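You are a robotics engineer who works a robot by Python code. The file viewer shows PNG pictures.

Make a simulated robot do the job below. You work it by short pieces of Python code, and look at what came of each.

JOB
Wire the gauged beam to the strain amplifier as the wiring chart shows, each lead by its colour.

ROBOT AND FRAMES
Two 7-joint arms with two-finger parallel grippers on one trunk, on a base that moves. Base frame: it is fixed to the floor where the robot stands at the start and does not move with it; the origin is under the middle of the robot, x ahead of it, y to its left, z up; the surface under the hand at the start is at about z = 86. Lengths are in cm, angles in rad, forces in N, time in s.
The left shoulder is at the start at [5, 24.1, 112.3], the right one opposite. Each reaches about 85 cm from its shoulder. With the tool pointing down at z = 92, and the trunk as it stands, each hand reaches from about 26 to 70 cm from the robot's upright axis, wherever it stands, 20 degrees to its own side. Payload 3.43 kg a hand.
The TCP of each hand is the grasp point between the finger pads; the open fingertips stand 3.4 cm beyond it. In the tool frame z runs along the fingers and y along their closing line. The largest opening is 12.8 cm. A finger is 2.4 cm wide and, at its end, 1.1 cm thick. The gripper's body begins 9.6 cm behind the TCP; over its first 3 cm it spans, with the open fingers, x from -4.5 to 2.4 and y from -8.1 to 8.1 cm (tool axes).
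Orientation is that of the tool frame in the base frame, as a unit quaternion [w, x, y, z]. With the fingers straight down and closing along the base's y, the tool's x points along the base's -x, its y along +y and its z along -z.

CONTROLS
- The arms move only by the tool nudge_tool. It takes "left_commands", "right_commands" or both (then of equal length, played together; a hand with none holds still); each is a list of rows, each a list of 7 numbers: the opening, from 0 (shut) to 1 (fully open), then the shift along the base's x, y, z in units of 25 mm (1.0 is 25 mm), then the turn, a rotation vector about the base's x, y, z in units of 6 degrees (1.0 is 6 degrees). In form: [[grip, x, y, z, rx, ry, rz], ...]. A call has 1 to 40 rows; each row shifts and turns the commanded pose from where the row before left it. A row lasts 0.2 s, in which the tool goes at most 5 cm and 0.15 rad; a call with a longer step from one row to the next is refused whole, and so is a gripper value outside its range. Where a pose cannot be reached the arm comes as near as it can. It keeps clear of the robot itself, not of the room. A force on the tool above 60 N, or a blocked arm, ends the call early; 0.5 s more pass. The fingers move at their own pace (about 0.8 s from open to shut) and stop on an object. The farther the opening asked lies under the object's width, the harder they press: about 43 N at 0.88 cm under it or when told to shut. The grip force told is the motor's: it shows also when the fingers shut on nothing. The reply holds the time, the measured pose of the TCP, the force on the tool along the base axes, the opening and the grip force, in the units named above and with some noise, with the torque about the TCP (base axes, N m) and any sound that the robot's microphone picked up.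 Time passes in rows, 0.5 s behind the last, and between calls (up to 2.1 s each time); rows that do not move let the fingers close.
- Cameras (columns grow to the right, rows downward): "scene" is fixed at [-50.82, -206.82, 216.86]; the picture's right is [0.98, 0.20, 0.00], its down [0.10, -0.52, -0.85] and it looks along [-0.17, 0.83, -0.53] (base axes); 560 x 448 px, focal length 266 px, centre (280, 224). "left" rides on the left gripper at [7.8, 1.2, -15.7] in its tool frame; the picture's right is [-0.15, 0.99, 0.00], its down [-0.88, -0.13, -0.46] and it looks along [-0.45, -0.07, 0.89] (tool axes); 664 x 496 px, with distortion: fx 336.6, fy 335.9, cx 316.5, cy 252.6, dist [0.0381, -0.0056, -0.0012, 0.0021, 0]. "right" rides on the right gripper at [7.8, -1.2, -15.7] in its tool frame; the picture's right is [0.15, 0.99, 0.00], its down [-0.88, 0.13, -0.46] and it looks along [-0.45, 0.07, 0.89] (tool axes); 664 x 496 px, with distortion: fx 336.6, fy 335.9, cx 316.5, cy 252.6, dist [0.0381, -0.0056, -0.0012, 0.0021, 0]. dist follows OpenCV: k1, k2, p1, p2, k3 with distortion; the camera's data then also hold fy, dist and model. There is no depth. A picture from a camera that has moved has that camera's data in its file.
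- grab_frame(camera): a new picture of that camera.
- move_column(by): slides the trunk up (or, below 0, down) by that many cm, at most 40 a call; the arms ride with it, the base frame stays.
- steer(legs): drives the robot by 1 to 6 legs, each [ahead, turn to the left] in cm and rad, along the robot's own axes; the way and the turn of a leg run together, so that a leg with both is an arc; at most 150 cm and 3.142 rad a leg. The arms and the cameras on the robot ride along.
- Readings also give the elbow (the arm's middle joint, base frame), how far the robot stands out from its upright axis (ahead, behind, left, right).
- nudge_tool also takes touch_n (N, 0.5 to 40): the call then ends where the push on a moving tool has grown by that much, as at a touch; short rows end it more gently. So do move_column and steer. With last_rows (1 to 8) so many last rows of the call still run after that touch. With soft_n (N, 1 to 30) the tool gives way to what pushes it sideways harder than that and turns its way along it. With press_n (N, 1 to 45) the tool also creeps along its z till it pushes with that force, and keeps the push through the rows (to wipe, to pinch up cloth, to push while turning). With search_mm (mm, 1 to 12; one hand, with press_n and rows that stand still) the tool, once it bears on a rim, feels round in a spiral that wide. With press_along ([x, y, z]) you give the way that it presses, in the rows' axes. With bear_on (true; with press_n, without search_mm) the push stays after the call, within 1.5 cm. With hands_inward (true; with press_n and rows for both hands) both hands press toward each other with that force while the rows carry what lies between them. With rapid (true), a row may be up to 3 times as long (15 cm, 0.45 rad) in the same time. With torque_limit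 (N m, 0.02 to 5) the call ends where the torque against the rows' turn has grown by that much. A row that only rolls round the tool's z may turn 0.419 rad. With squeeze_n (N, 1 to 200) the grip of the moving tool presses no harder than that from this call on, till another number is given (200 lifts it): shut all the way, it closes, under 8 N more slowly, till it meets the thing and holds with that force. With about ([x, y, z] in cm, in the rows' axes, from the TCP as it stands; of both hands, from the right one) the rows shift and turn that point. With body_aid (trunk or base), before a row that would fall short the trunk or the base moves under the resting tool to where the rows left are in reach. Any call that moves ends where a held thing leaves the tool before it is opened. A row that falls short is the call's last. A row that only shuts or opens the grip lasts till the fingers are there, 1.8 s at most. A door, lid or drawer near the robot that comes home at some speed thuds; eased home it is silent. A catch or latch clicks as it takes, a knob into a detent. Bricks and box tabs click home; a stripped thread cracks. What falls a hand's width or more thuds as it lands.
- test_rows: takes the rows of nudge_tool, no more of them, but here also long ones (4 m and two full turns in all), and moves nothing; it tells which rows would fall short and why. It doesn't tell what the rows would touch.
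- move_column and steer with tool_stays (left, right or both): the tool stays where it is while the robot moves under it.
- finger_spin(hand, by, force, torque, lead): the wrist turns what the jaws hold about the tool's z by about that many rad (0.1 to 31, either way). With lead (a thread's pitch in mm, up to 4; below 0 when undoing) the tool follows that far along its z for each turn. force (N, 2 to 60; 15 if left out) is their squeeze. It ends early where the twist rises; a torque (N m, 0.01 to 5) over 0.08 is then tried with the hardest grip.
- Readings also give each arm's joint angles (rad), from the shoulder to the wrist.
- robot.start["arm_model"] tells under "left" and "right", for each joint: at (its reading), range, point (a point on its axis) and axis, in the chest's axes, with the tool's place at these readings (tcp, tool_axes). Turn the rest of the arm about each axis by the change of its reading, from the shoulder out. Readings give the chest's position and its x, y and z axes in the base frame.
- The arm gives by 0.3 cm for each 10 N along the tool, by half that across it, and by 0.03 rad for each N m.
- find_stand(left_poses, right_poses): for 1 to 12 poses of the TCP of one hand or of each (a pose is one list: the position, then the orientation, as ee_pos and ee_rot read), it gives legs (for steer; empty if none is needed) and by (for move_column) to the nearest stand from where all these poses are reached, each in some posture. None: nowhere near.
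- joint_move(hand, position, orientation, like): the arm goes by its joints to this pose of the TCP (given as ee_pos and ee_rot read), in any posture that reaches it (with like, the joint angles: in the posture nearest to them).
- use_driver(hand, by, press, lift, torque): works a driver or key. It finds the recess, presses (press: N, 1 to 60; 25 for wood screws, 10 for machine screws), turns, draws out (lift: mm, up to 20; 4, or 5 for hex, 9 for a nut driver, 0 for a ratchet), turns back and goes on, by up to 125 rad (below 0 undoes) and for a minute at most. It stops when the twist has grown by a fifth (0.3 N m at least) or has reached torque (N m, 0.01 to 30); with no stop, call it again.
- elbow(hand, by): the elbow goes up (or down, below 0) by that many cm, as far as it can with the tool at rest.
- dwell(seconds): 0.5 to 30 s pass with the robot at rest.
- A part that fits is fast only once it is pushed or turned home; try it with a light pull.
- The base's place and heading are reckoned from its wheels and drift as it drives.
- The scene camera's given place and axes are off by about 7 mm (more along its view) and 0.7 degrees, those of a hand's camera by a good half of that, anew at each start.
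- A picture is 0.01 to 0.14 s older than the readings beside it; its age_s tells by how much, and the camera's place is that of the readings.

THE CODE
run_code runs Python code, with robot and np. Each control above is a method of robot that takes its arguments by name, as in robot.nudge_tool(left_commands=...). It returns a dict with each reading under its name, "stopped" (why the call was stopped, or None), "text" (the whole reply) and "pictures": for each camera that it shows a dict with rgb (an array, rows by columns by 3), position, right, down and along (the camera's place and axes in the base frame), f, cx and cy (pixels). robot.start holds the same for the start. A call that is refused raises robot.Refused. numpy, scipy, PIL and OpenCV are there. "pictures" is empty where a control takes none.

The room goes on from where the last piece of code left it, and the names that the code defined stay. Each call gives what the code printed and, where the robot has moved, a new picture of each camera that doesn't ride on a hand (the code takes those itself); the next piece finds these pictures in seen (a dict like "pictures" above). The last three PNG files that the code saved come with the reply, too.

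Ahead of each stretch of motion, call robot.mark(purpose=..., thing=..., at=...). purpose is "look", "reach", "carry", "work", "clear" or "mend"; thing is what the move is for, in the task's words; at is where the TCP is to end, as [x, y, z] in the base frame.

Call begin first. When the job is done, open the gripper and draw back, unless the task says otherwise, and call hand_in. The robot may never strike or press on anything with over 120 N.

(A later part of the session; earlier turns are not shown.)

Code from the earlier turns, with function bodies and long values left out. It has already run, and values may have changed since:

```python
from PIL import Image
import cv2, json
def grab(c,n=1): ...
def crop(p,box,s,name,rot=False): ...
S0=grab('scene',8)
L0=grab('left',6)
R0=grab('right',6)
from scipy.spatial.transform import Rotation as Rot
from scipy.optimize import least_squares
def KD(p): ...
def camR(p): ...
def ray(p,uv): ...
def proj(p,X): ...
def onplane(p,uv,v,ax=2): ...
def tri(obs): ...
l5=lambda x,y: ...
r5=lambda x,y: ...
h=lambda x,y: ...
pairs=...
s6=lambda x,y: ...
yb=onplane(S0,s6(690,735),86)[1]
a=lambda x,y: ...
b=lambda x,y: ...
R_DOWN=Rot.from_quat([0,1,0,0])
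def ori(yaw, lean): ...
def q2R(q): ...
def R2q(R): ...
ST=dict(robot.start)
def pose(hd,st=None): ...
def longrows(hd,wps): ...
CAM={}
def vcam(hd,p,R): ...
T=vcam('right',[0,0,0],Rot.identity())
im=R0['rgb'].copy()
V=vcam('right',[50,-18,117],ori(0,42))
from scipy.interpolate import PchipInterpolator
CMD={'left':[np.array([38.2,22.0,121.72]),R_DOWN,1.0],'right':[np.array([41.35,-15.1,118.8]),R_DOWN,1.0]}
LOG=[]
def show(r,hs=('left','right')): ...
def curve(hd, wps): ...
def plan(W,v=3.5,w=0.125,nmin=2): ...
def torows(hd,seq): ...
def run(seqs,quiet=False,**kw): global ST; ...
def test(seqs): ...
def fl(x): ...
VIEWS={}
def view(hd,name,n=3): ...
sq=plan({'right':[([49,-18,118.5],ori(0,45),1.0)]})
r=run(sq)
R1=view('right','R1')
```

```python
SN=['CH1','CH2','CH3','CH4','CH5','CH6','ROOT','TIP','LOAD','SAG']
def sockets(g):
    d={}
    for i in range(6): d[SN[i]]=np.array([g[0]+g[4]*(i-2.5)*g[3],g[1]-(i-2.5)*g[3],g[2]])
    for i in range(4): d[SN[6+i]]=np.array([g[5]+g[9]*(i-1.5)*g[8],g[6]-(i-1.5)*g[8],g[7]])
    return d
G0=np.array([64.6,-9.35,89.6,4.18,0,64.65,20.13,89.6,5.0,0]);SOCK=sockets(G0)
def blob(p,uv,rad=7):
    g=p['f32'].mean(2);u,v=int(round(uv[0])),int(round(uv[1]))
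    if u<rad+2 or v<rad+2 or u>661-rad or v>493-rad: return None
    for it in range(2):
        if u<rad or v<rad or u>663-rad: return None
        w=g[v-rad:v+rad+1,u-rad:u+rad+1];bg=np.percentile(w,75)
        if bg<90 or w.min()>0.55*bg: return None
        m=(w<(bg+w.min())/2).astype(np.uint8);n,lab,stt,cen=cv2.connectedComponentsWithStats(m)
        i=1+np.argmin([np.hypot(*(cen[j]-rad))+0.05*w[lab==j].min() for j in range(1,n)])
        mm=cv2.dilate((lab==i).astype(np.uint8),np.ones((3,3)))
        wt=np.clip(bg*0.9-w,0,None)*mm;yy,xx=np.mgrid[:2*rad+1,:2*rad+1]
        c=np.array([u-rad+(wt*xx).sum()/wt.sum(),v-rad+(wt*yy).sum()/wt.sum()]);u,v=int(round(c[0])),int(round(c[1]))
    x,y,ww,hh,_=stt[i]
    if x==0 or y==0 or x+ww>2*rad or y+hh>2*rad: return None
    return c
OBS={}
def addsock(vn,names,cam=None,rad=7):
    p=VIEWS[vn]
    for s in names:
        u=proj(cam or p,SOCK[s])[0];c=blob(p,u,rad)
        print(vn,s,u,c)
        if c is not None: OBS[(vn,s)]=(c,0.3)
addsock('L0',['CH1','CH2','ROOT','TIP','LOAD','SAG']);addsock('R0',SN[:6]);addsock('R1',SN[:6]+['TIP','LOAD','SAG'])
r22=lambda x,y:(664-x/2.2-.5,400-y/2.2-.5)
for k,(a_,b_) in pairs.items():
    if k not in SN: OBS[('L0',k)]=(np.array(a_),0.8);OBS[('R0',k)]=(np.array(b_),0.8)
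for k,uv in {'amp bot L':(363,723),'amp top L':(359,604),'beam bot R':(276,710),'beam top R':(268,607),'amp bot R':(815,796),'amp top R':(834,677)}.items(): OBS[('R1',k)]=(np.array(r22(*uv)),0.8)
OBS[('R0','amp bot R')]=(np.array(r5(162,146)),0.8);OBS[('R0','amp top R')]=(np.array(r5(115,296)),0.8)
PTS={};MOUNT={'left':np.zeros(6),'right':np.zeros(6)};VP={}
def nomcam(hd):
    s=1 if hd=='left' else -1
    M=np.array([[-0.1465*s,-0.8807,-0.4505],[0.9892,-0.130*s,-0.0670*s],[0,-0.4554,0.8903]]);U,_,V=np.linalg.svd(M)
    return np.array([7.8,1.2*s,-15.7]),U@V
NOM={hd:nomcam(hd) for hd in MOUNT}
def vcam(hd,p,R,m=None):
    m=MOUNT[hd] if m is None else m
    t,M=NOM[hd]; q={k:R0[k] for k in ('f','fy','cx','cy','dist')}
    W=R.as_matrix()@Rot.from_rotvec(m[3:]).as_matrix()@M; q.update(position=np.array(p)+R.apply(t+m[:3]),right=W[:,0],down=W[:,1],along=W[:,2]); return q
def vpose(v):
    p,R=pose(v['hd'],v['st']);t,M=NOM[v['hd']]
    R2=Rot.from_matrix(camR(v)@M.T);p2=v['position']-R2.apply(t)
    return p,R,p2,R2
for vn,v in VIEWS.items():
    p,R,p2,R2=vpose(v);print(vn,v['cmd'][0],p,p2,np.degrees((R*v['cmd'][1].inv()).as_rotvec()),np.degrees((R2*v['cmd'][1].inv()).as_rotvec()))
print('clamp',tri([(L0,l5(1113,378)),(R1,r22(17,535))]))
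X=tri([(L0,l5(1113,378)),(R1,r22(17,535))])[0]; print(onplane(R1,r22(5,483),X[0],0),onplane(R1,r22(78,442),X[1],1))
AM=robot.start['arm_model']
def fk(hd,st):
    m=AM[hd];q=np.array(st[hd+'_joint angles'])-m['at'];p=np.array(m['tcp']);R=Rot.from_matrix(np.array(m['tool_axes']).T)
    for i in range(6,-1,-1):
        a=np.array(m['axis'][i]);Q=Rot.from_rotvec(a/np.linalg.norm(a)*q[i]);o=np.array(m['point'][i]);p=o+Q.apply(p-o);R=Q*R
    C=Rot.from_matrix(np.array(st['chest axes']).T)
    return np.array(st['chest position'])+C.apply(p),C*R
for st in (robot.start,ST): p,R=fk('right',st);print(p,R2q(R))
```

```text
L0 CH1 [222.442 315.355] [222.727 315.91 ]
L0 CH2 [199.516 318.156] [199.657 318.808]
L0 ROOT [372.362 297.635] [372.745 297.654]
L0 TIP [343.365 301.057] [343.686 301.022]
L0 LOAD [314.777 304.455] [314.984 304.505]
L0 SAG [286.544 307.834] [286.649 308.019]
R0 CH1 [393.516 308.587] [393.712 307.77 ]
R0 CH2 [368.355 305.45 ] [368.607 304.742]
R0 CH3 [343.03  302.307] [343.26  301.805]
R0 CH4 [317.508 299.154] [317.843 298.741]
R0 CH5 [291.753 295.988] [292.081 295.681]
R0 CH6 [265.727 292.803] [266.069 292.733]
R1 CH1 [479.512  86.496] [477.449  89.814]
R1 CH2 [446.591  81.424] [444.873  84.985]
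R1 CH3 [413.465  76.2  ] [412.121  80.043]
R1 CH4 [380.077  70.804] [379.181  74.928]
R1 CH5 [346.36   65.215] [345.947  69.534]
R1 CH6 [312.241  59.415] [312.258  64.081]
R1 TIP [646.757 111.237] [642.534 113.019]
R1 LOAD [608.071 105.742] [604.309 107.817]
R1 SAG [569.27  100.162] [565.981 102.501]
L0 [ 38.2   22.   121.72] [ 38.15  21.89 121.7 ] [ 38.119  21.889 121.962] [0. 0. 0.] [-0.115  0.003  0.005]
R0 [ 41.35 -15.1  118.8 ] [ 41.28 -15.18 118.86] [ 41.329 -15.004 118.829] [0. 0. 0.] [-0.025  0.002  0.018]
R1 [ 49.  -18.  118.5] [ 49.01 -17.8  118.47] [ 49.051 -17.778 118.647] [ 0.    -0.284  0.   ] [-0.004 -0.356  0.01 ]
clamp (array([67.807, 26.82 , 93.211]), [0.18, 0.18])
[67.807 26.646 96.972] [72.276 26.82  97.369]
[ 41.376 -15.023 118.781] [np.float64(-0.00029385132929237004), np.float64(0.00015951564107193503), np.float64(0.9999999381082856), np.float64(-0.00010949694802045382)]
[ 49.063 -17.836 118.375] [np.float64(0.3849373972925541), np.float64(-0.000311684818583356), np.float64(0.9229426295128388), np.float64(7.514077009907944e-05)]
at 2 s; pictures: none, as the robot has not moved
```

```python
LEAN=18;TZ=86.0;OPEN=3.4/12.8
PL={'blue':{'left':([60.25,30.65],84.0),'right':([55.9,-22.3],-93.5)},
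    'red':{'left':([48.43,31.34],90.0),'right':([48.67,-21.76],-88.2)},
    'white':{'left':([40.85,30.2],90.0),'right':([41.62,-22.92],-88.6)},
    'yellow':{'left':([35.02,30.83],90.0),'right':([35.45,-22.36],-88.8)}}
def grasp_pose(c,yaw,up=0,back=0.2):
    R=ori(yaw,LEAN);d=np.array([np.cos(np.radians(yaw)),np.sin(np.radians(yaw)),0])
    E=np.array([c[0],c[1],TZ+0.55+up])-back*d
    return E-R.apply([0,0,3.4]),R
W={}
for hd in ('left','right'):
    p,R=grasp_pose(*PL['blue'][hd],up=6)
    W[hd]=[(p+[-1.5,0,6],R,OPEN),(p,R,OPEN)]
sq=plan(W);print(len(sq['left']),test(sq))
robot.mark(purpose='reach',thing='blue lead (both plugs)',at=fl(grasp_pose(*PL['blue']['left'])[0]))
r=run(sq)
L2=view('left','L2');R2=view('right','R2')
crop(L2,(0,0,664,400),2,'l.png');crop(R2,(0,0,664,400),2,'r.png')
```

```text
25 every row is in reach
t 7.6 stopped: None
  left [60.11 29.32 95.81] dp [-0.009 -0.086  0.026] dR [ 0.24 -0.05  0.01] F [0.1, 0.2, -0.5] T [0.02, -0.05, 0.0] w 3.3 g 0.0
  right [ 55.71 -21.1   95.83] dp [-0.266 -0.048  0.046] dR [-0.31  0.2   0.03] F [0.5, 0.7, -0.6] T [0.02, -0.03, -0.03] w 3.33 g 0.0
  chest [-0.13, -0.08, 112.26] base [0.23, -0.05, 0.0] {"left joints allow a turn about the tool's z of": [1.745, -4.189], "right joints allow a turn about the tool's z of": [3.84, -2.269]}
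at 8 s; pictures: scene, l.png, r.png
```

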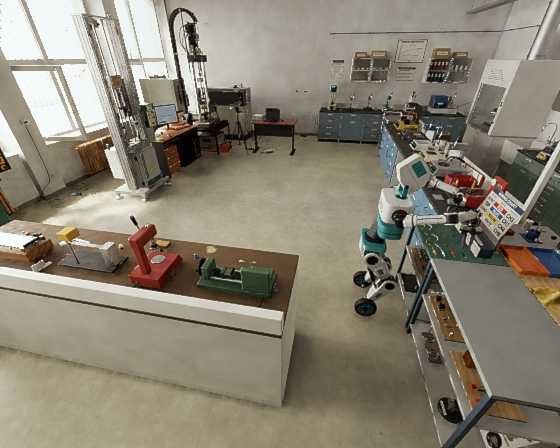

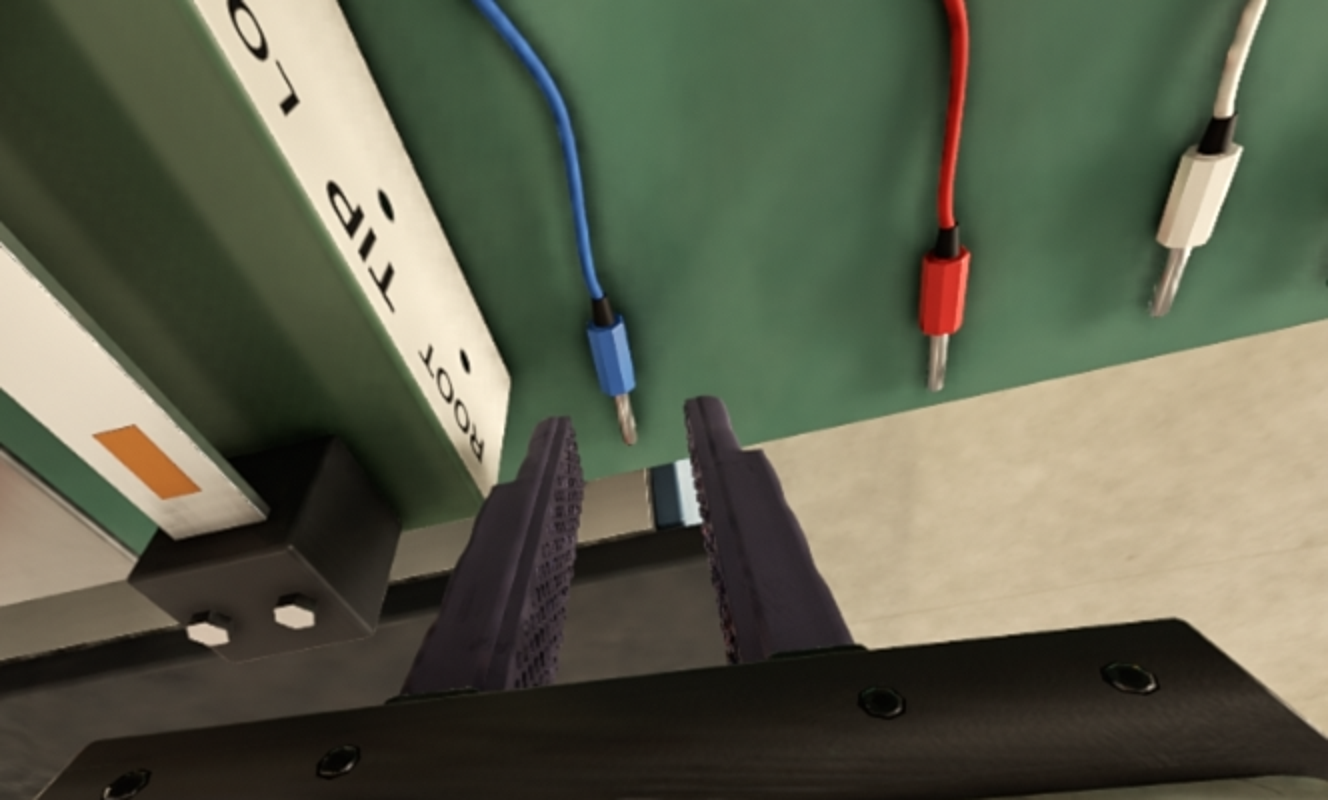

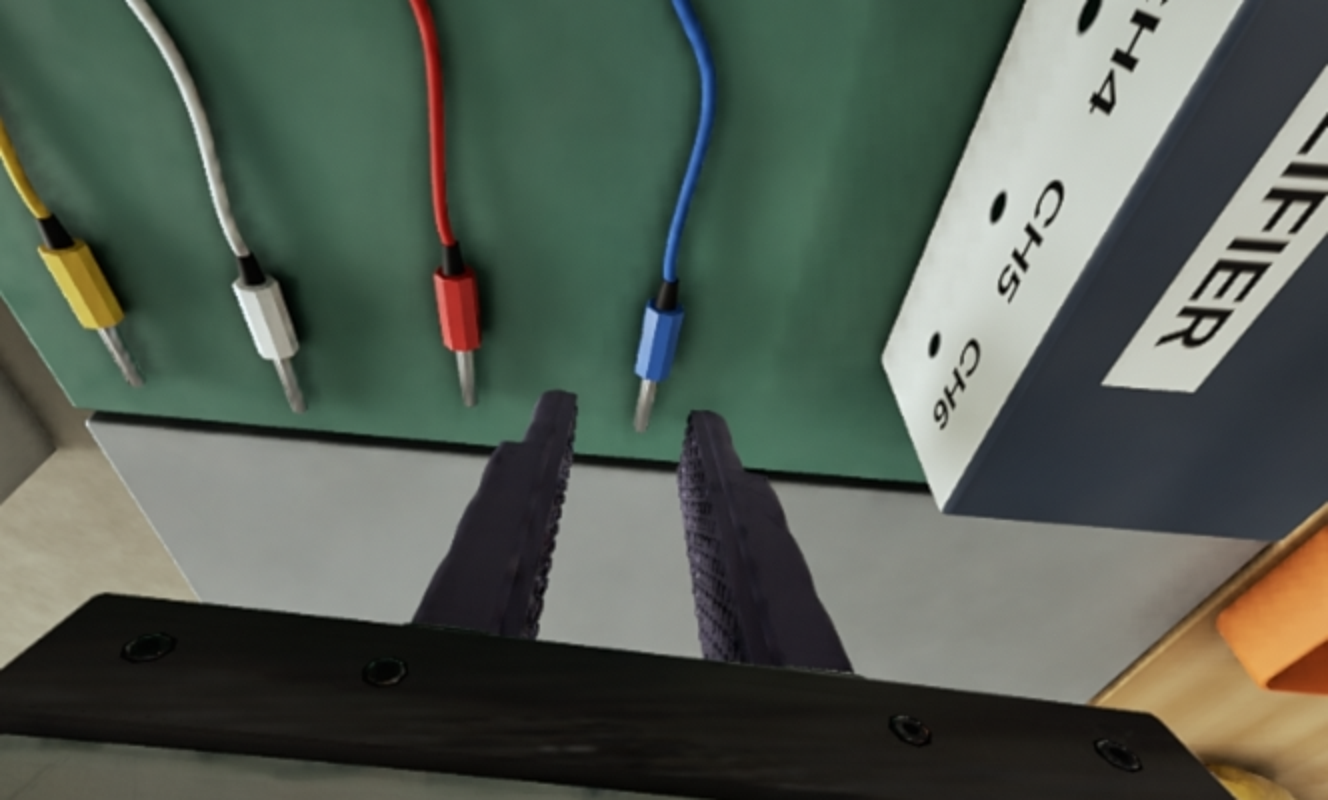

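```python
def addblob(vn,s,uv,rad=12):
    c=blob(VIEWS[vn],uv,rad);print(vn,s,uv,c)
    OBS[(vn,s)]=(c,0.3) if c is not None else (np.array(uv),0.8)
addblob('L2','TIP',h(386,205));addblob('L2','ROOT',h(464,361),9);addblob('R2','CH5',h(998,207));addblob('R2','CH6',h(934,345),9)
for vn,k,uv in [('L2','beam bot L',h(511,379)),('L2','beam top L',h(485,497)),('L0','beam bot L',l5(1194,171)),('L0','beam top L',l5(1237,296)),('R2','amp bot R',h(881,358)),('R2','amp top R',h(943,513))]: OBS[(vn,k)]=(np.array(uv),0.8)
def bodyc(p,uv,rad):
    u,v=int(round(uv[0])),int(round(uv[1]));x0=max(0,u-rad);w=p['f32'][v-rad:v+rad+1,x0:u+rad+1]
    return w,x0,v-rad
for vn,k,uv in [('L2','blueL',h(611.5,354)),('L2','redL',h(944,291)),('L2','whiteL',h(1200,195)),('R2','blueR',h(659,341)),('R2','redR',h(458,308)),('R2','whiteR',h(265,317)),('R2','yelR',h(80,284))]: OBS[(vn,k)]=(np.array(uv),1.0)
for k,u in {'wL':(333,311),'rL':(374,557),'bL':(358,901)}.items(): OBS[('L0','tip'+k)]=(np.array(a(*u)),0.8)
for k,u in {'yR':(90,92),'wR':(58,346),'rR':(95,610),'bR':(70,825)}.items(): OBS[('R0','tip'+k)]=(np.array(b(*u)),0.8)
for k,u in {'wL':(1157,314),'rL':(935,388),'bL':(630,442)}.items(): OBS[('L2','tip'+k)]=(np.array(h(*u)),1.2)
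for k,u in {'yR':(137,384),'wR':(300,409),'rR':(469,403),'bR':(640,429)}.items(): OBS[('R2','tip'+k)]=(np.array(h(*u)),1.2)
def meanpose(v):
    p,R,p2,R2=vpose(v);pc,Rc,_=v['cmd']
    if np.linalg.norm(pc-(p+p2)/2)>0.35: pc=(p+p2)/2
    return (p+p2+pc)/3,Rot.concatenate([R,R2]).mean()
FING=[]  # (hand, tool point, uv, sigma)
def BA(verbose=True):
    global G0,SOCK
    vns=sorted({k[0] for k in OBS});pn=sorted({k[1] for k in OBS if k[1] not in SN})
    mp={vn:meanpose(VIEWS[vn]) for vn in vns}
    for k in pn:
        if k not in PTS: PTS[k]=tri([(VIEWS[vn],OBS[(vn,kk)][0]) for vn,kk in OBS if kk==k])[0]
    x0=np.r_[MOUNT['left'],MOUNT['right'],G0,np.concatenate([VP.get(vn,np.zeros(6)) for vn in vns]),np.concatenate([PTS[k] for k in pn])]
    byv={vn:[k for v_,k in OBS if v_==vn] for vn in vns}
    def unpack(x):
        m={'left':x[:6],'right':x[6:12]};g=x[12:22];vp={vn:x[22+6*i:28+6*i] for i,vn in enumerate(vns)};o=22+6*len(vns)
        pts={k:x[o+3*i:o+3*i+3] for i,k in enumerate(pn)};return m,g,vp,pts
    def f(x,rep=False):
        m,g,vp,pts=unpack(x);al={**pts,**sockets(g)};res=[]
        for vn in vns:
            hd=VIEWS[vn]['hd'];p,R=mp[vn];c=vcam(hd,p+vp[vn][:3],Rot.from_rotvec(vp[vn][3:])*R,m[hd])
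            e=proj(c,[al[k] for k in byv[vn]])-np.array([OBS[(vn,k)][0] for k in byv[vn]])
            if rep: VIEWS[vn]['cam']=c
            if rep and verbose: print(vn,vp[vn][:3],np.degrees(vp[vn][3:]),'rms',np.sqrt((e**2).mean()).round(2),'worst',byv[vn][np.argmax((e**2).sum(1))],np.abs(e).max().round(2))
            res+= [(e/np.array([OBS[(vn,k)][1] for k in byv[vn]])[:,None]).ravel(),vp[vn][:3]/0.07,vp[vn][3:]/0.002]
        for hd in m: res+=[m[hd][:3]/0.3,m[hd][3:]/0.007]
        for hd,X,uv,sg in FING: res.append((proj(vcam(hd,[0,0,0],Rot.identity(),m[hd]),X)[0]-uv)/sg)
        return np.concatenate(res)
    s=least_squares(f,x0,loss='soft_l1',f_scale=2,x_scale='jac');f(s.x,True)
    m,g,vp,pts=unpack(s.x);MOUNT.update(m);G0=g;SOCK=sockets(g);VP.update(vp);PTS.update(pts)
    sd=np.sqrt(np.diag(np.linalg.inv(s.jac.T@s.jac)))
    for i,hd in enumerate(m): print(hd,m[hd][:3],np.degrees(m[hd][3:]),'sd',sd[6*i:6*i+3],np.degrees(sd[6*i+3:6*i+6]))
    print('G',g,'sd',sd[12:22])
BA()
for k,v in PTS.items(): print(k,v)
crop(L2,(250,130,400,250),8,'l.png');crop(R2,(245,125,395,245),8,'r.png')
```

```text
L2 TIP (192.5, 102.0) [192.486 102.275]
L2 ROOT (231.5, 180.0) [232.036 180.277]
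R2 CH5 (498.5, 103.0) [498.678 103.238]
R2 CH6 (466.5, 172.0) [466.837 172.042]
L0 [-0.011  0.003 -0.016] [ 0.013 -0.003  0.046] rms 0.32 worst beam top L 1.44
L2 [0.006 0.007 0.028] [ 0.011  0.015 -0.026] rms 0.2 worst redL 0.5
R0 [ 0.036  0.026 -0.016] [ 0.017 -0.051 -0.039] rms 0.19 worst redL 0.7
R1 [-0.049 -0.029 -0.006] [ 0.005  0.069 -0.022] rms 0.14 worst beam top R 0.45
R2 [ 0.016 -0.006  0.01 ] [-0.013  0.029  0.046] rms 0.2 worst blueR 0.42
left [-0.08  -0.058 -0.148] [-0.222 -0.236 -0.183] sd [0.133 0.15  0.173] [0.178 0.192 0.152]
right [-0.107  0.254 -0.51 ] [-0.038 -0.126  0.017] sd [0.13  0.126 0.157] [0.155 0.188 0.143]
G [65.103 -9.042 89.704  4.214  0.005 64.978 20.517 89.696  5.019  0.002] sd [0.084 0.084 0.199 0.013 0.003 0.097 0.095 0.205 0.021 0.004]
amp bot L [65.081  4.395 86.121]
amp bot R [ 65.204 -22.421  86.069]
amp top L [65.179  4.345 94.355]
amp top R [ 65.333 -22.435  94.323]
beam bot L [65.023 31.415 85.945]
beam bot R [65.083  9.689 86.084]
beam top L [65.415 31.446 92.5  ]
beam top R [65.173  9.633 93.251]
blueL [60.782 30.967 86.585]
blueR [ 56.623 -22.288  86.541]
redL [48.78  31.681 86.648]
redR [ 49.192 -21.677  86.648]
tipbL [61.193 35.357 86.582]
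tipbR [ 56.316 -26.531  86.58 ]
tiprL [48.795 35.996 86.653]
tiprR [ 49.232 -25.917  86.731]
tipwL [41.145 34.858 86.624]
tipwR [ 42.057 -27.142  86.675]
tipyR [ 35.834 -26.469  86.845]
whiteL [41.177 30.478 86.649]
whiteR [ 41.975 -22.829  86.743]
yelR [ 35.736 -22.22   86.817]
at 8 s; pictures: l.png, r.png
```

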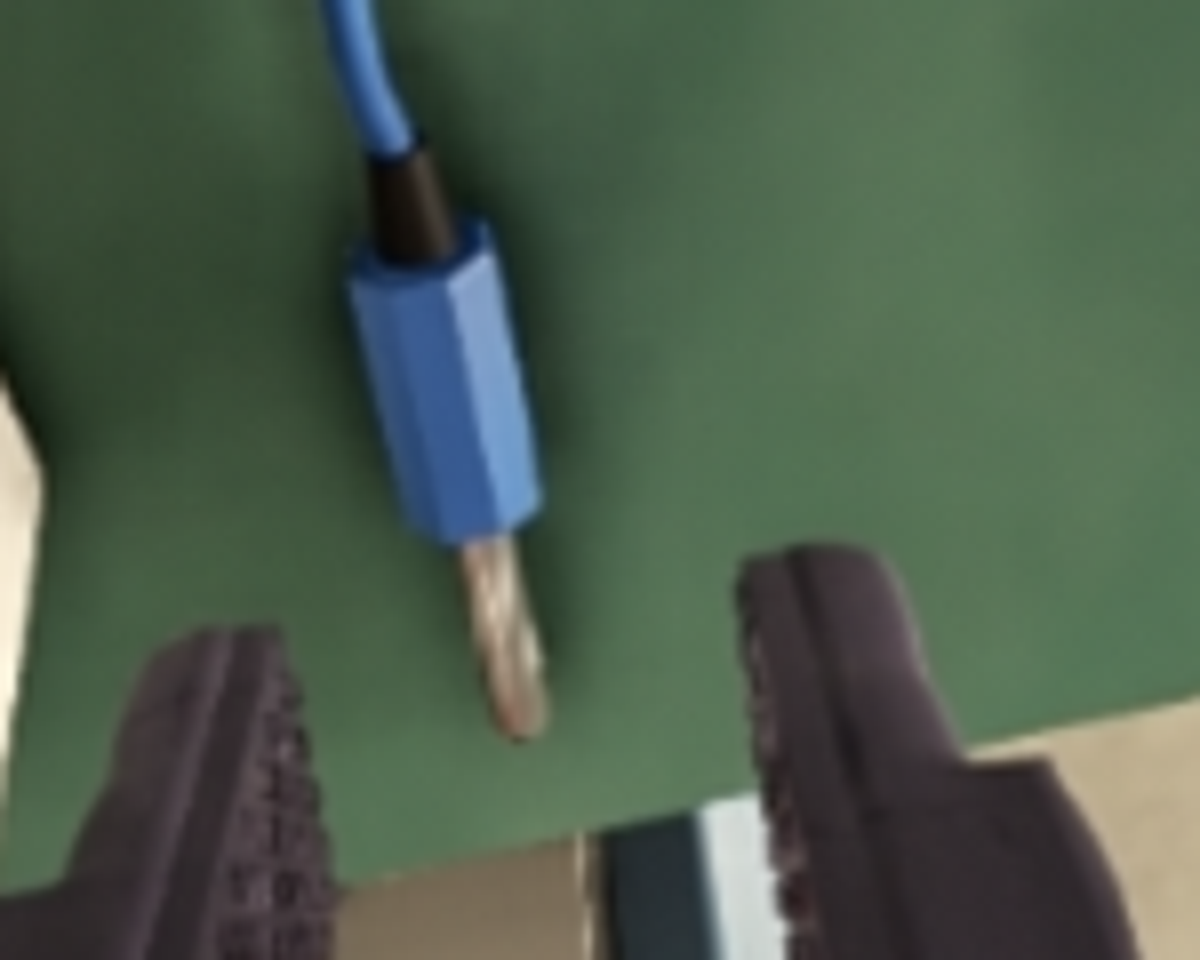

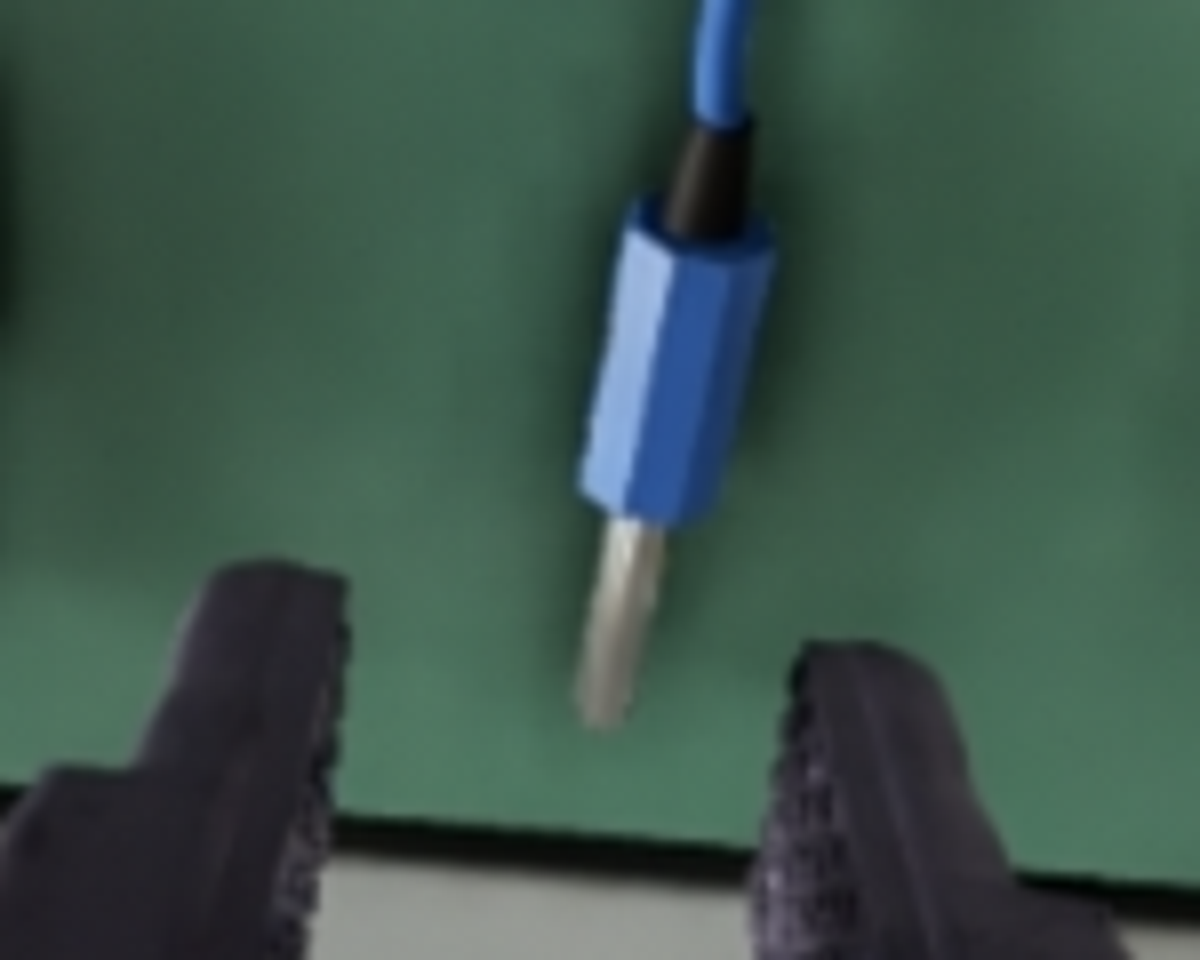

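```python
cl=lambda x,y:(250+x/8-.5,130+y/8-.5);cr=lambda x,y:(245+x/8-.5,125+y/8-.5)
FO={'left':[(cl(278,625),-1.66),(cl(738,562),1.66),(h(416,438),-6.39),(h(849,376),6.39)],'right':[(cr(345,575),-1.66),(cr(803,645),1.66),(h(415,372),-6.39),(h(843,433),6.39)]}
for hd in FO:
    T=vcam(hd,[0,0,0],Rot.identity())
    for uv,y in FO[hd]: print(hd,y,onplane(T,uv,3.4))
TL=vcam('left',[0,0,0],Rot.identity());TR=vcam('right',[0,0,0],Rot.identity())
for ul,ur in [((126,786),(149,647)),((338,761),(385,671)),((882,702),(909,730)),((1130,678),(1117,754))]: print('screw',tri([(TL,h(*ul)),(TR,h(*ur))]))
for lean in (12,15):
  for ex in (0,1,2,3):
    Rr=ori(0,lean);t=lambda c:np.array(c)-Rr.apply([0,0,3.4])
    print(lean,ex,robot.test_rows(left_commands=longrows('left',[(t([59,23,89.6]),Rr),(t([63.5+ex,28,89.6]),Rr)]),right_commands=longrows('right',[(t([59,1.5,89.6]),Rr),(t([63.5+ex,1.5,89.6]),Rr)]))['text'])
ims=[np.array(crop(p,bx,10,'t.png')) for p,bx in [(L0,(185,205,235,260)),(L0,(405,175,455,230)),(R0,(175,175,225,230)),(R0,(400,205,450,260))]]
Image.fromarray(np.vstack([np.hstack(ims[:2]),np.hstack(ims[2:])])).save('t.png')
```

```text
left -1.66 [ 1.177 -1.683  3.4  ]
left 1.66 [1.166 1.791 3.4  ]
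left -6.39 [ 1.158 -6.435  3.4  ]
left 6.39 [1.196 6.598 3.4  ]
right -1.66 [ 1.236 -1.741  3.4  ]
right 1.66 [1.193 1.773 3.4  ]
right -6.39 [ 1.191 -6.529  3.4  ]
right 6.39 [1.17  6.544 3.4  ]
screw (array([  2.286,  -5.388, -10.416]), [0.02, 0.02])
screw (array([  2.352,  -2.902, -10.483]), [0.02, 0.02])
screw (array([  2.437,   2.961, -10.573]), [0.03, 0.03])
screw (array([  2.519,   5.282, -10.65 ]), [0.03, 0.03])
12 0 every row is in reach
12 1 every row is in reach
12 2 every row is in reach
12 3 right hand would fall short: row 2 (row 2: the arm is stretched; short by 1.1 cm and 0.0 rad; no clear posture reaches the last pose from here; it does with the base 10.0 cm ahead and 0.0 to the left; it does with the tool turned by [0.175, -0.192, 0.035] rad about the base axes; with body_aid the robot looks for a place from which the rows are in reach)
15 0 every row is in reach
15 1 every row is in reach
15 2 every row is in reach
15 3 every row is in reach
at 8 s; pictures: scene, t.png
```

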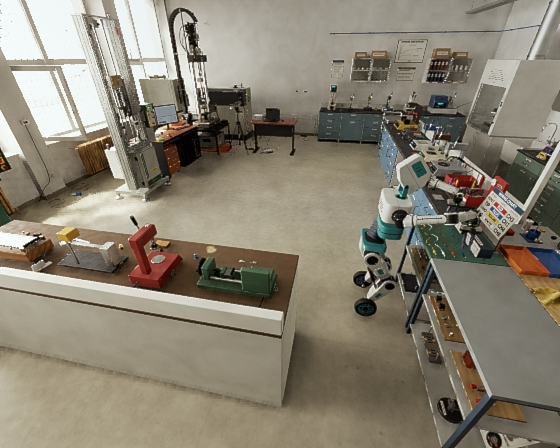

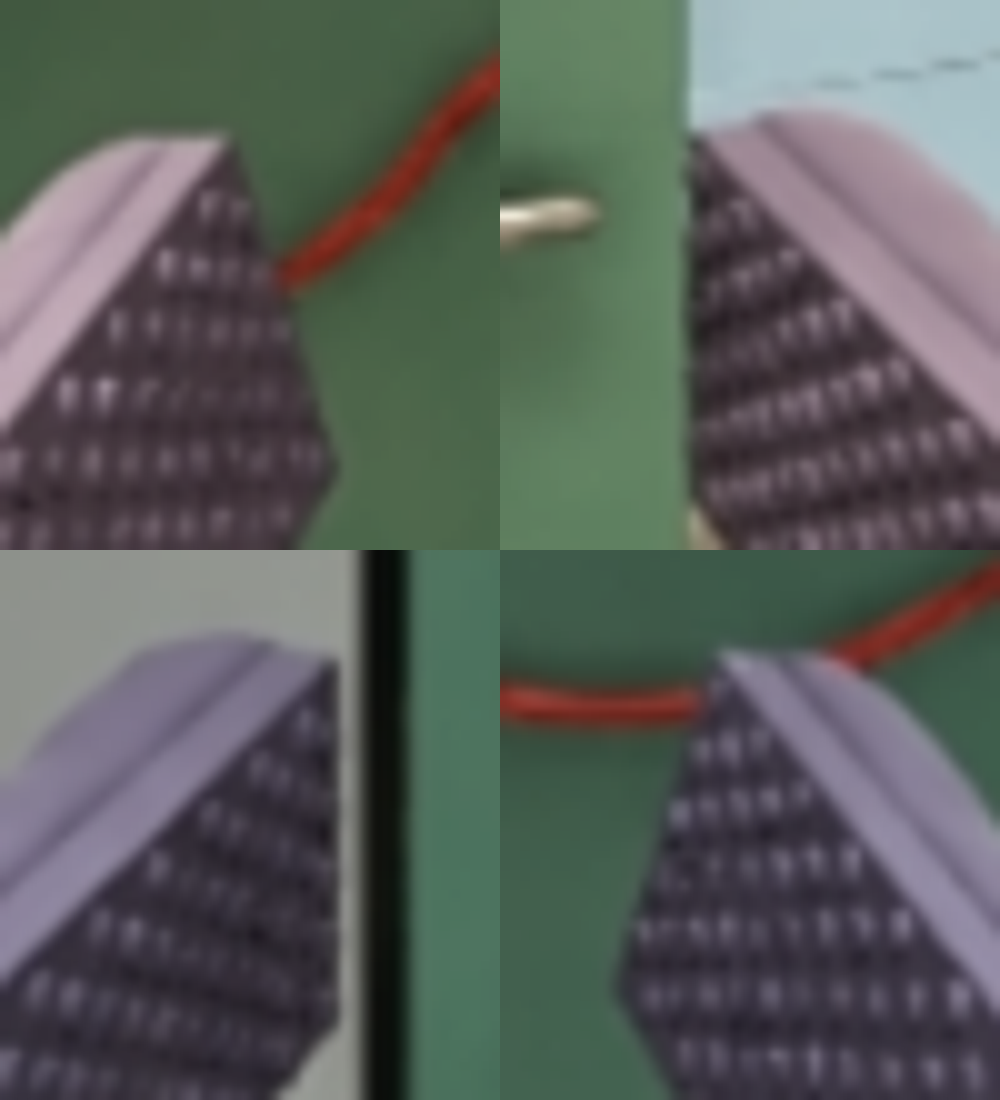

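```python
LEAN=15
def grasp_pose(c,yaw,up=0,back=0.2,clear=0.06):
    R=ori(yaw,LEAN);d=np.array([np.cos(np.radians(yaw)),np.sin(np.radians(yaw)),0])
    E=np.array([c[0],c[1],TZ+0.31+clear+up])-back*d
    return E-R.apply([0,0,3.4]),R
TZ=85.93
def yawof(c,t): d=PTS[t]-PTS[c]; return float(np.degrees(np.arctan2(d[1],d[0])))
for col,c,t in [('blue','blue','b'),('red','red','r'),('white','white','w'),('yellow','yel','y')]:
    for hd,s in (('left','L'),('right','R')):
        if c+s in PTS: PL[col][hd]=(PTS[c+s][:2].copy(),yawof(c+s,'tip'+t+s))
print(PL)
def hold(sq,n):
    for hd in sq: sq[hd]=sq[hd]+[sq[hd][-1]]*n
    return sq
def chain(*parts):
    # parts: (W, kwargs) played one after the other in one call
    save={hd:list(CMD[hd]) for hd in CMD};out={}
    for W,kw in parts:
        s=plan(W,**kw)
        for hd in s: out.setdefault(hd,[]).extend(s[hd]);CMD[hd]=list(s[hd][-1])
    CMD.update(save);return out
H2=('left','right')
sq=chain(({hd:[(*grasp_pose(*PL['blue'][hd],up=u),OPEN) for u in (2.5,0.4)] for hd in H2},dict(v=1.5)),({hd:[(*grasp_pose(*PL['blue'][hd]),OPEN)] for hd in H2},dict(v=0.3)))
robot.mark(purpose='reach',thing='blue lead (both plugs)',at=fl(sq['left'][-1][0]))
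r=run(hold(sq,2))
L3=view('left','L3');R3=view('right','R3')
crop(L3,(0,0,664,400),2,'l.png');crop(R3,(0,0,664,400),2,'r.png')
```

```text
{'blue': {'left': (array([60.782, 30.967]), 84.64174423848809), 'right': (array([ 56.623, -22.288]), -94.14230744944082)}, 'red': {'left': (array([48.78 , 31.681]), 89.79520083386912), 'right': (array([ 49.192, -21.677]), -89.4715021385708)}, 'white': {'left': (array([41.177, 30.478]), 90.4196902750146), 'right': (array([ 41.975, -22.829]), -88.92093404809908)}, 'yellow': {'left': ([35.02, 30.83], 90.0), 'right': (array([ 35.736, -22.22 ]), -88.68651358819002)}}
t 9.9 stopped: None
  left [60.69 29.89 89.62] dp [ 0.009 -0.001  0.036] dR [ 0.21 -0.2  -0.06] F [0.4, -0.2, -0.7] T [0.01, -0.01, -0.01] w 3.3 g 0.0
  right [ 56.6  -21.23  89.68] dp [-0.101 -0.019  0.096] dR [ 0.03 -0.04  0.14] F [-0.6, 0.3, -0.4] T [0.01, 0.02, 0.0] w 3.33 g 0.1
  chest [-0.13, -0.08, 112.26] base [0.23, -0.05, 0.0] {'left_mean force': [-0.14, -0.3, 0.51], 'right_mean force': [0.08, 0.14, -0.16], "left joints allow a turn about the tool's z of": [1.745, -4.189], "right joints allow a turn about the tool's z of": [3.84, -2.269]}
at 10 s; pictures: scene, l.png, r.png
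```

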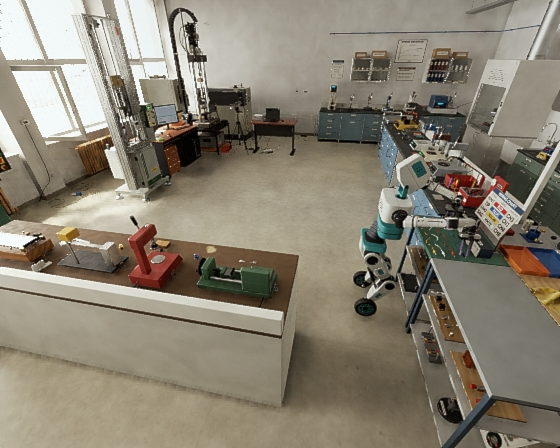

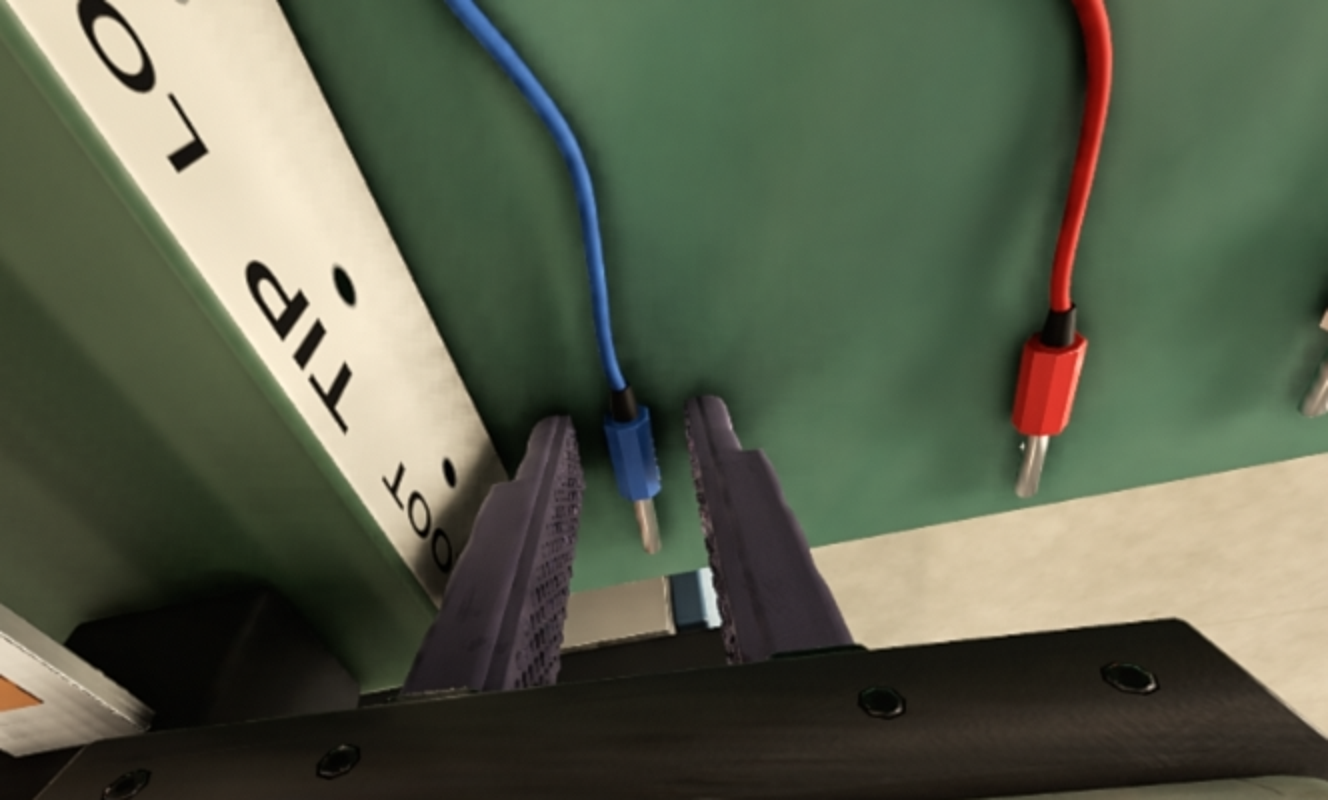

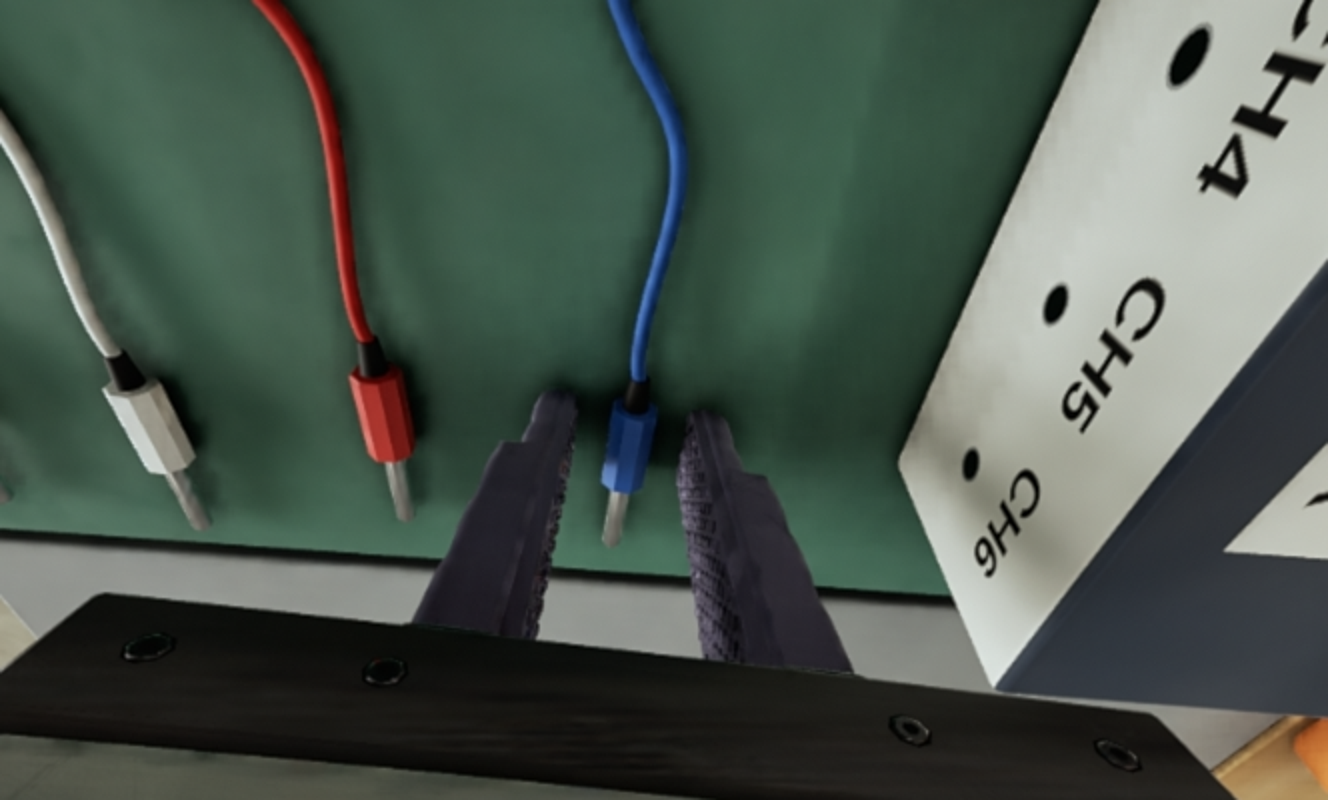

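```python
addblob('L3','TIP',h(344,285),16);addblob('L3','ROOT',h(449,471),10);addblob('R3','CH4',h(1190,56),22);addblob('R3','CH5',h(1056,304),15);addblob('R3','CH6',h(971,464),11)
for vn,k,uv,sg in [('R3','amp bot R',h(899,463),.8),('R3','amp top R',h(996,689),.8),('L3','blueL',h(633,452),1),('L3','redL',h(1050,383),1),('R3','blueR',h(630,445),1),('R3','redR',h(381,413),1),('R3','whiteR',h(149,424),1),('L3','tipbL',h(653,551),1.3),('L3','tiprL',h(1025,494),1.3),('R3','tipbR',h(610,543),1.3),('R3','tiprR',h(405,518),1.3),('R3','tipwR',h(202,527),1.3)]: OBS[(vn,k)]=(np.array(uv),sg)
BA()
for k in ('blueL','blueR','tipbL','tipbR','amp bot R','beam bot L'): print(k,PTS[k])
sq={hd:[(CMD[hd][0]+[0,0,-0.07],CMD[hd][1],0.0)]*4 for hd in H2}
r=run(sq)
L4=view('left','L4');R4=view('right','R4')
def pair(ps,box,s,name='t.png',gain=1.0,marks=None):
    ims=[]
    for i,p in enumerate(ps):
        im=np.array(crop(p,box,s,name));im=(255*(im/255.)**(1/gain)).astype(np.uint8)
        for uv,col in (marks[i] if marks else []):
            cv2.drawMarker(im,(int((uv[0]+.5-box[0])*s),int((uv[1]+.5-box[1])*s)),col,cv2.MARKER_CROSS,9,1)
        ims.append(im)
    Image.fromarray(np.hstack(ims)).save(name)
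BOX=(285,180,345,300)
pair([L3,L4],BOX,8,'l.png',1.4);pair([R3,R4],BOX,8,'r.png',1.4)
```

```text
L3 TIP (171.5, 142.0) [171.708 142.59 ]
L3 ROOT (224.0, 235.0) [224.499 236.427]
R3 CH4 (594.5, 27.5) [594.202  27.866]
R3 CH5 (527.5, 151.5) [527.396 151.802]
R3 CH6 (485.0, 231.5) [484.883 231.963]
L0 [-0.011  0.001 -0.017] [ 0.013 -0.008  0.053] rms 0.34 worst beam top L 1.51
L2 [-0.013 -0.024  0.03 ] [ 0.006  0.011 -0.018] rms 0.22 worst redL 0.52
L3 [ 0.021  0.032 -0.002] [ 0.     0.011 -0.013] rms 0.15 worst tipbL 0.36
R0 [ 0.033  0.028 -0.018] [ 0.018 -0.048 -0.045] rms 0.21 worst redL 0.8
R1 [-0.047 -0.03  -0.003] [ 0.012  0.06  -0.022] rms 0.14 worst beam top R 0.47
R2 [ 0.023  0.021 -0.003] [0.002 0.005 0.024] rms 0.23 worst tipwR 0.55
R3 [-0.007 -0.028  0.013] [-0.01   0.034  0.031] rms 0.23 worst blueR 0.54
left [-0.111 -0.118 -0.152] [-0.266 -0.255 -0.177] sd [0.115 0.131 0.165] [0.166 0.173 0.147]
right [-0.13   0.289 -0.527] [-0.018 -0.154  0.017] sd [0.114 0.106 0.153] [0.139 0.159 0.139]
G [65.11  -9.03  89.776  4.211  0.005 64.981 20.496 89.777  5.012  0.002] sd [0.076 0.075 0.172 0.012 0.003 0.09  0.085 0.179 0.019 0.003]
blueL [60.817 30.947 86.63 ]
blueR [ 56.696 -22.298  86.467]
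tipbL [61.178 35.3   86.7  ]
tipbR [ 56.329 -26.497  86.638]
amp bot R [ 65.258 -22.407  86.109]
beam bot L [65.03  31.379 86.023]
t 11.3 stopped: None
  left [60.66 29.89 89.57] dp [-0.021 -0.001  0.056] dR [ 0.21 -0.2  -0.06] F [-0.7, 1.6, 1.9] T [-0.02, 0.02, 0.01] w 1.18 g 43.5
  right [ 56.59 -21.23  89.68] dp [-0.111 -0.019  0.166] dR [ 0.03 -0.04  0.14] F [0.5, 0.4, 0.6] T [-0.03, -0.01, -0.01] w 1.15 g 42.7
  chest [-0.14, -0.08, 112.26] base [0.23, -0.05, 0.0] {'left_mean force': [-0.61, 0.26, 1.3], 'right_mean force': [0.38, 0.26, -0.25], "left joints allow a turn about the tool's z of": [1.745, -4.189], "right joints allow a turn about the tool's z of": [3.84, -2.269]}
at 11 s; pictures: scene, l.png, r.png
```

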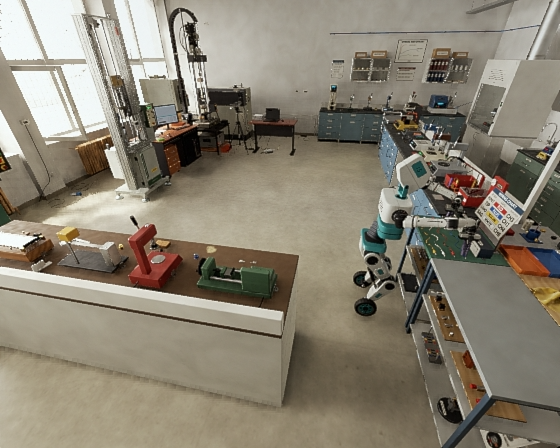

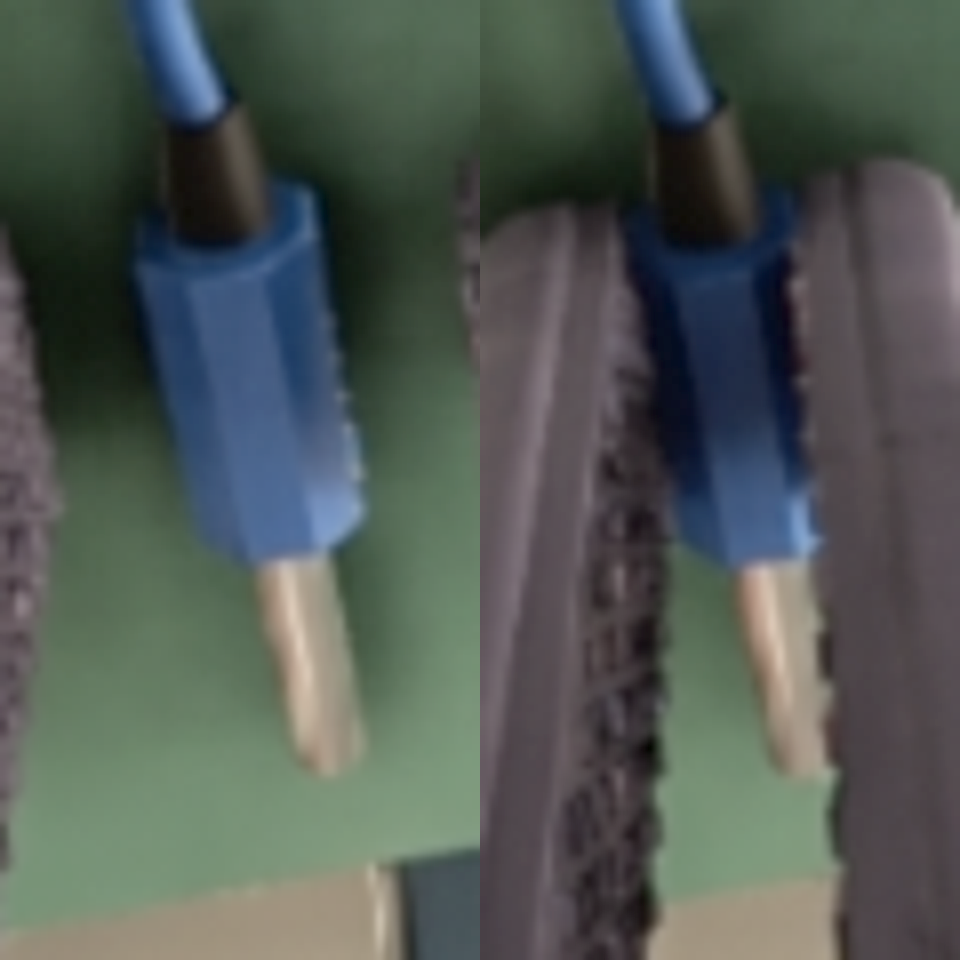

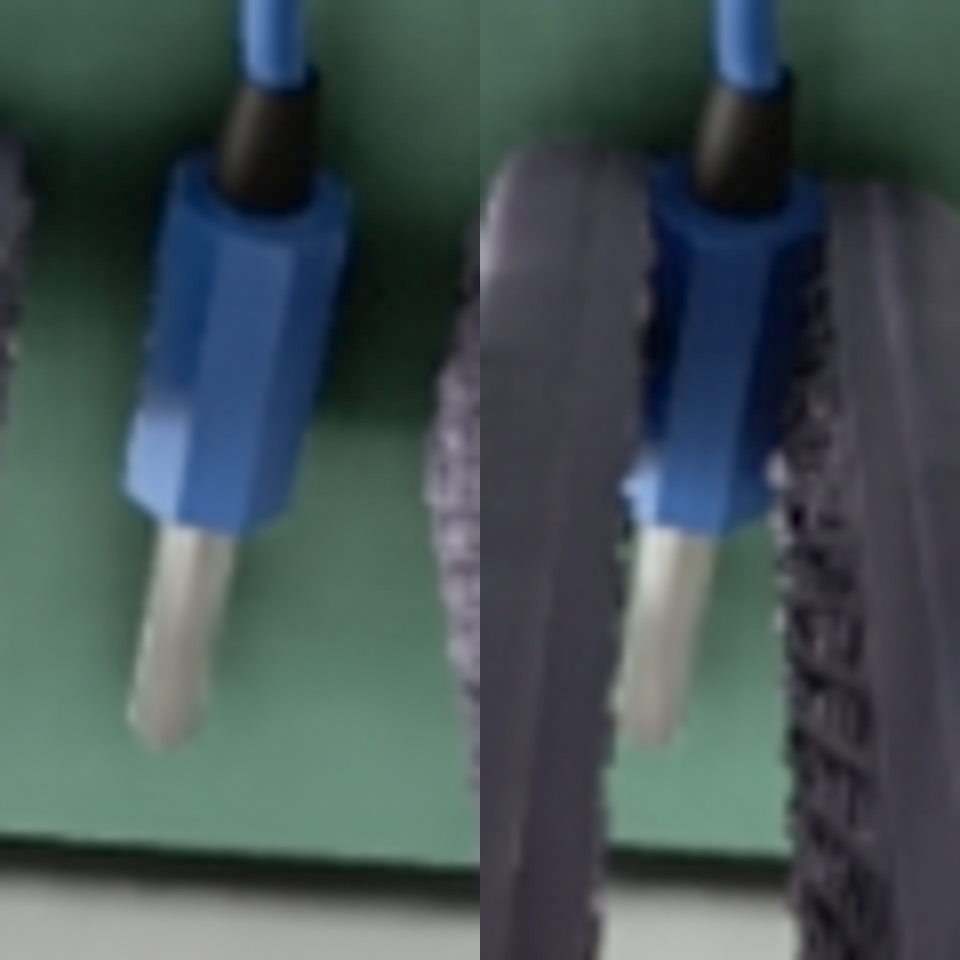

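```python
AXZ=86.68
HELD={}
def c8(x,y,box=BOX,s=8): return np.array([box[0]+x/s-.5,box[1]+y/s-.5])
def sethold(hd,pz,c):
    # plug centre and axis in the tool frame; it lies level and midway between the pads
    p,R,_=CMD[hd];p=np.array([p[0],p[1],pz]);ct=R.inv().apply(np.array([c[0],c[1],AXZ])-p);ct[1]=0
    ax=ori(0,LEAN).inv().apply([1,0,0]);HELD[hd]=dict(c=ct,ax=ax)
    T=vcam(hd,[0,0,0],Rot.identity());print(hd,ct,'tip px',proj(T,ct+4.3*ax)[0])
sethold('left',89.57,PTS['blueL']);sethold('right',89.58,PTS['blueR'])
print(c8(812-480,765),c8(645-480,738))
def cpose(hd,c,yaw,g=0.0):
    R=ori(yaw,LEAN);return (np.array(c,float)-R.apply(HELD[hd]['c']),R,g)
def tips(hd,seq): return np.array([p+R.apply(HELD[hd]['c']+4.4*HELD[hd]['ax']) for p,R,g in seq])
sl,sr=SOCK['TIP'],SOCK['CH1'];print(sl,sr)
W={'left':[cpose('left',[60.2,30.5,89.0],80),cpose('left',[58.9,24.2,89.9],14),cpose('left',sl-[5.4,0,0],0)],
   'right':[cpose('right',[56.7,-21.5,89.0],-90),cpose('right',[58.5,-1,89.9],-14),cpose('right',sr-[5.4,0,0],0)]}
sq=plan(W,v=2.5);print(len(sq['left']),tips('left',sq['left'])[:,0].max(),tips('right',sq['right'])[:,0].max())
tx=test(sq);print(tx)
if tx.startswith('every'):
    robot.mark(purpose='carry',thing='blue lead to TIP and CH1',at=fl(sq['left'][-1][0]))
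    r=run(sq)
    L5=view('left','L5');R5=view('right','R5')
    crop(L5,(0,0,664,400),2,'l.png');crop(R5,(0,0,664,400),2,'r.png');pair([L5,R5],BOX,8,'t.png',1.4)
```

```text
left [-0.28   0.     3.067] tip px [324.649 275.69 ]
right [-0.298  0.     3.082] tip px [304.123 272.848]
[326.    275.125] [305.125 271.75 ]
[64.975 23.002 89.777] [65.06   1.498 89.776]
15 63.974996794446284 64.06015992996555
every row is in reach
t 14.8 stopped: None
  left [58.56 22.93 92.64] dp [ 0.049 -0.072 -0.027] dR [-0.42 -0.17 -0.29] F [0.4, 0.3, -0.6] T [0.0, 0.01, -0.01] w 1.19 g 43.3
  right [58.59  1.4  92.72] dp [ 0.015 -0.098  0.044] dR [-0.01  0.05  0.11] F [-0.4, 0.2, -1.4] T [0.0, 0.01, -0.03] w 1.16 g 43.1
  chest [-0.13, -0.07, 112.31] base [0.23, -0.05, 0.0] {"left joints allow a turn about the tool's z of": [0.524, -5.411], "right joints allow a turn about the tool's z of": [5.061, -0.873]}
at 15 s; pictures: scene, l.png, r.png, t.png
```

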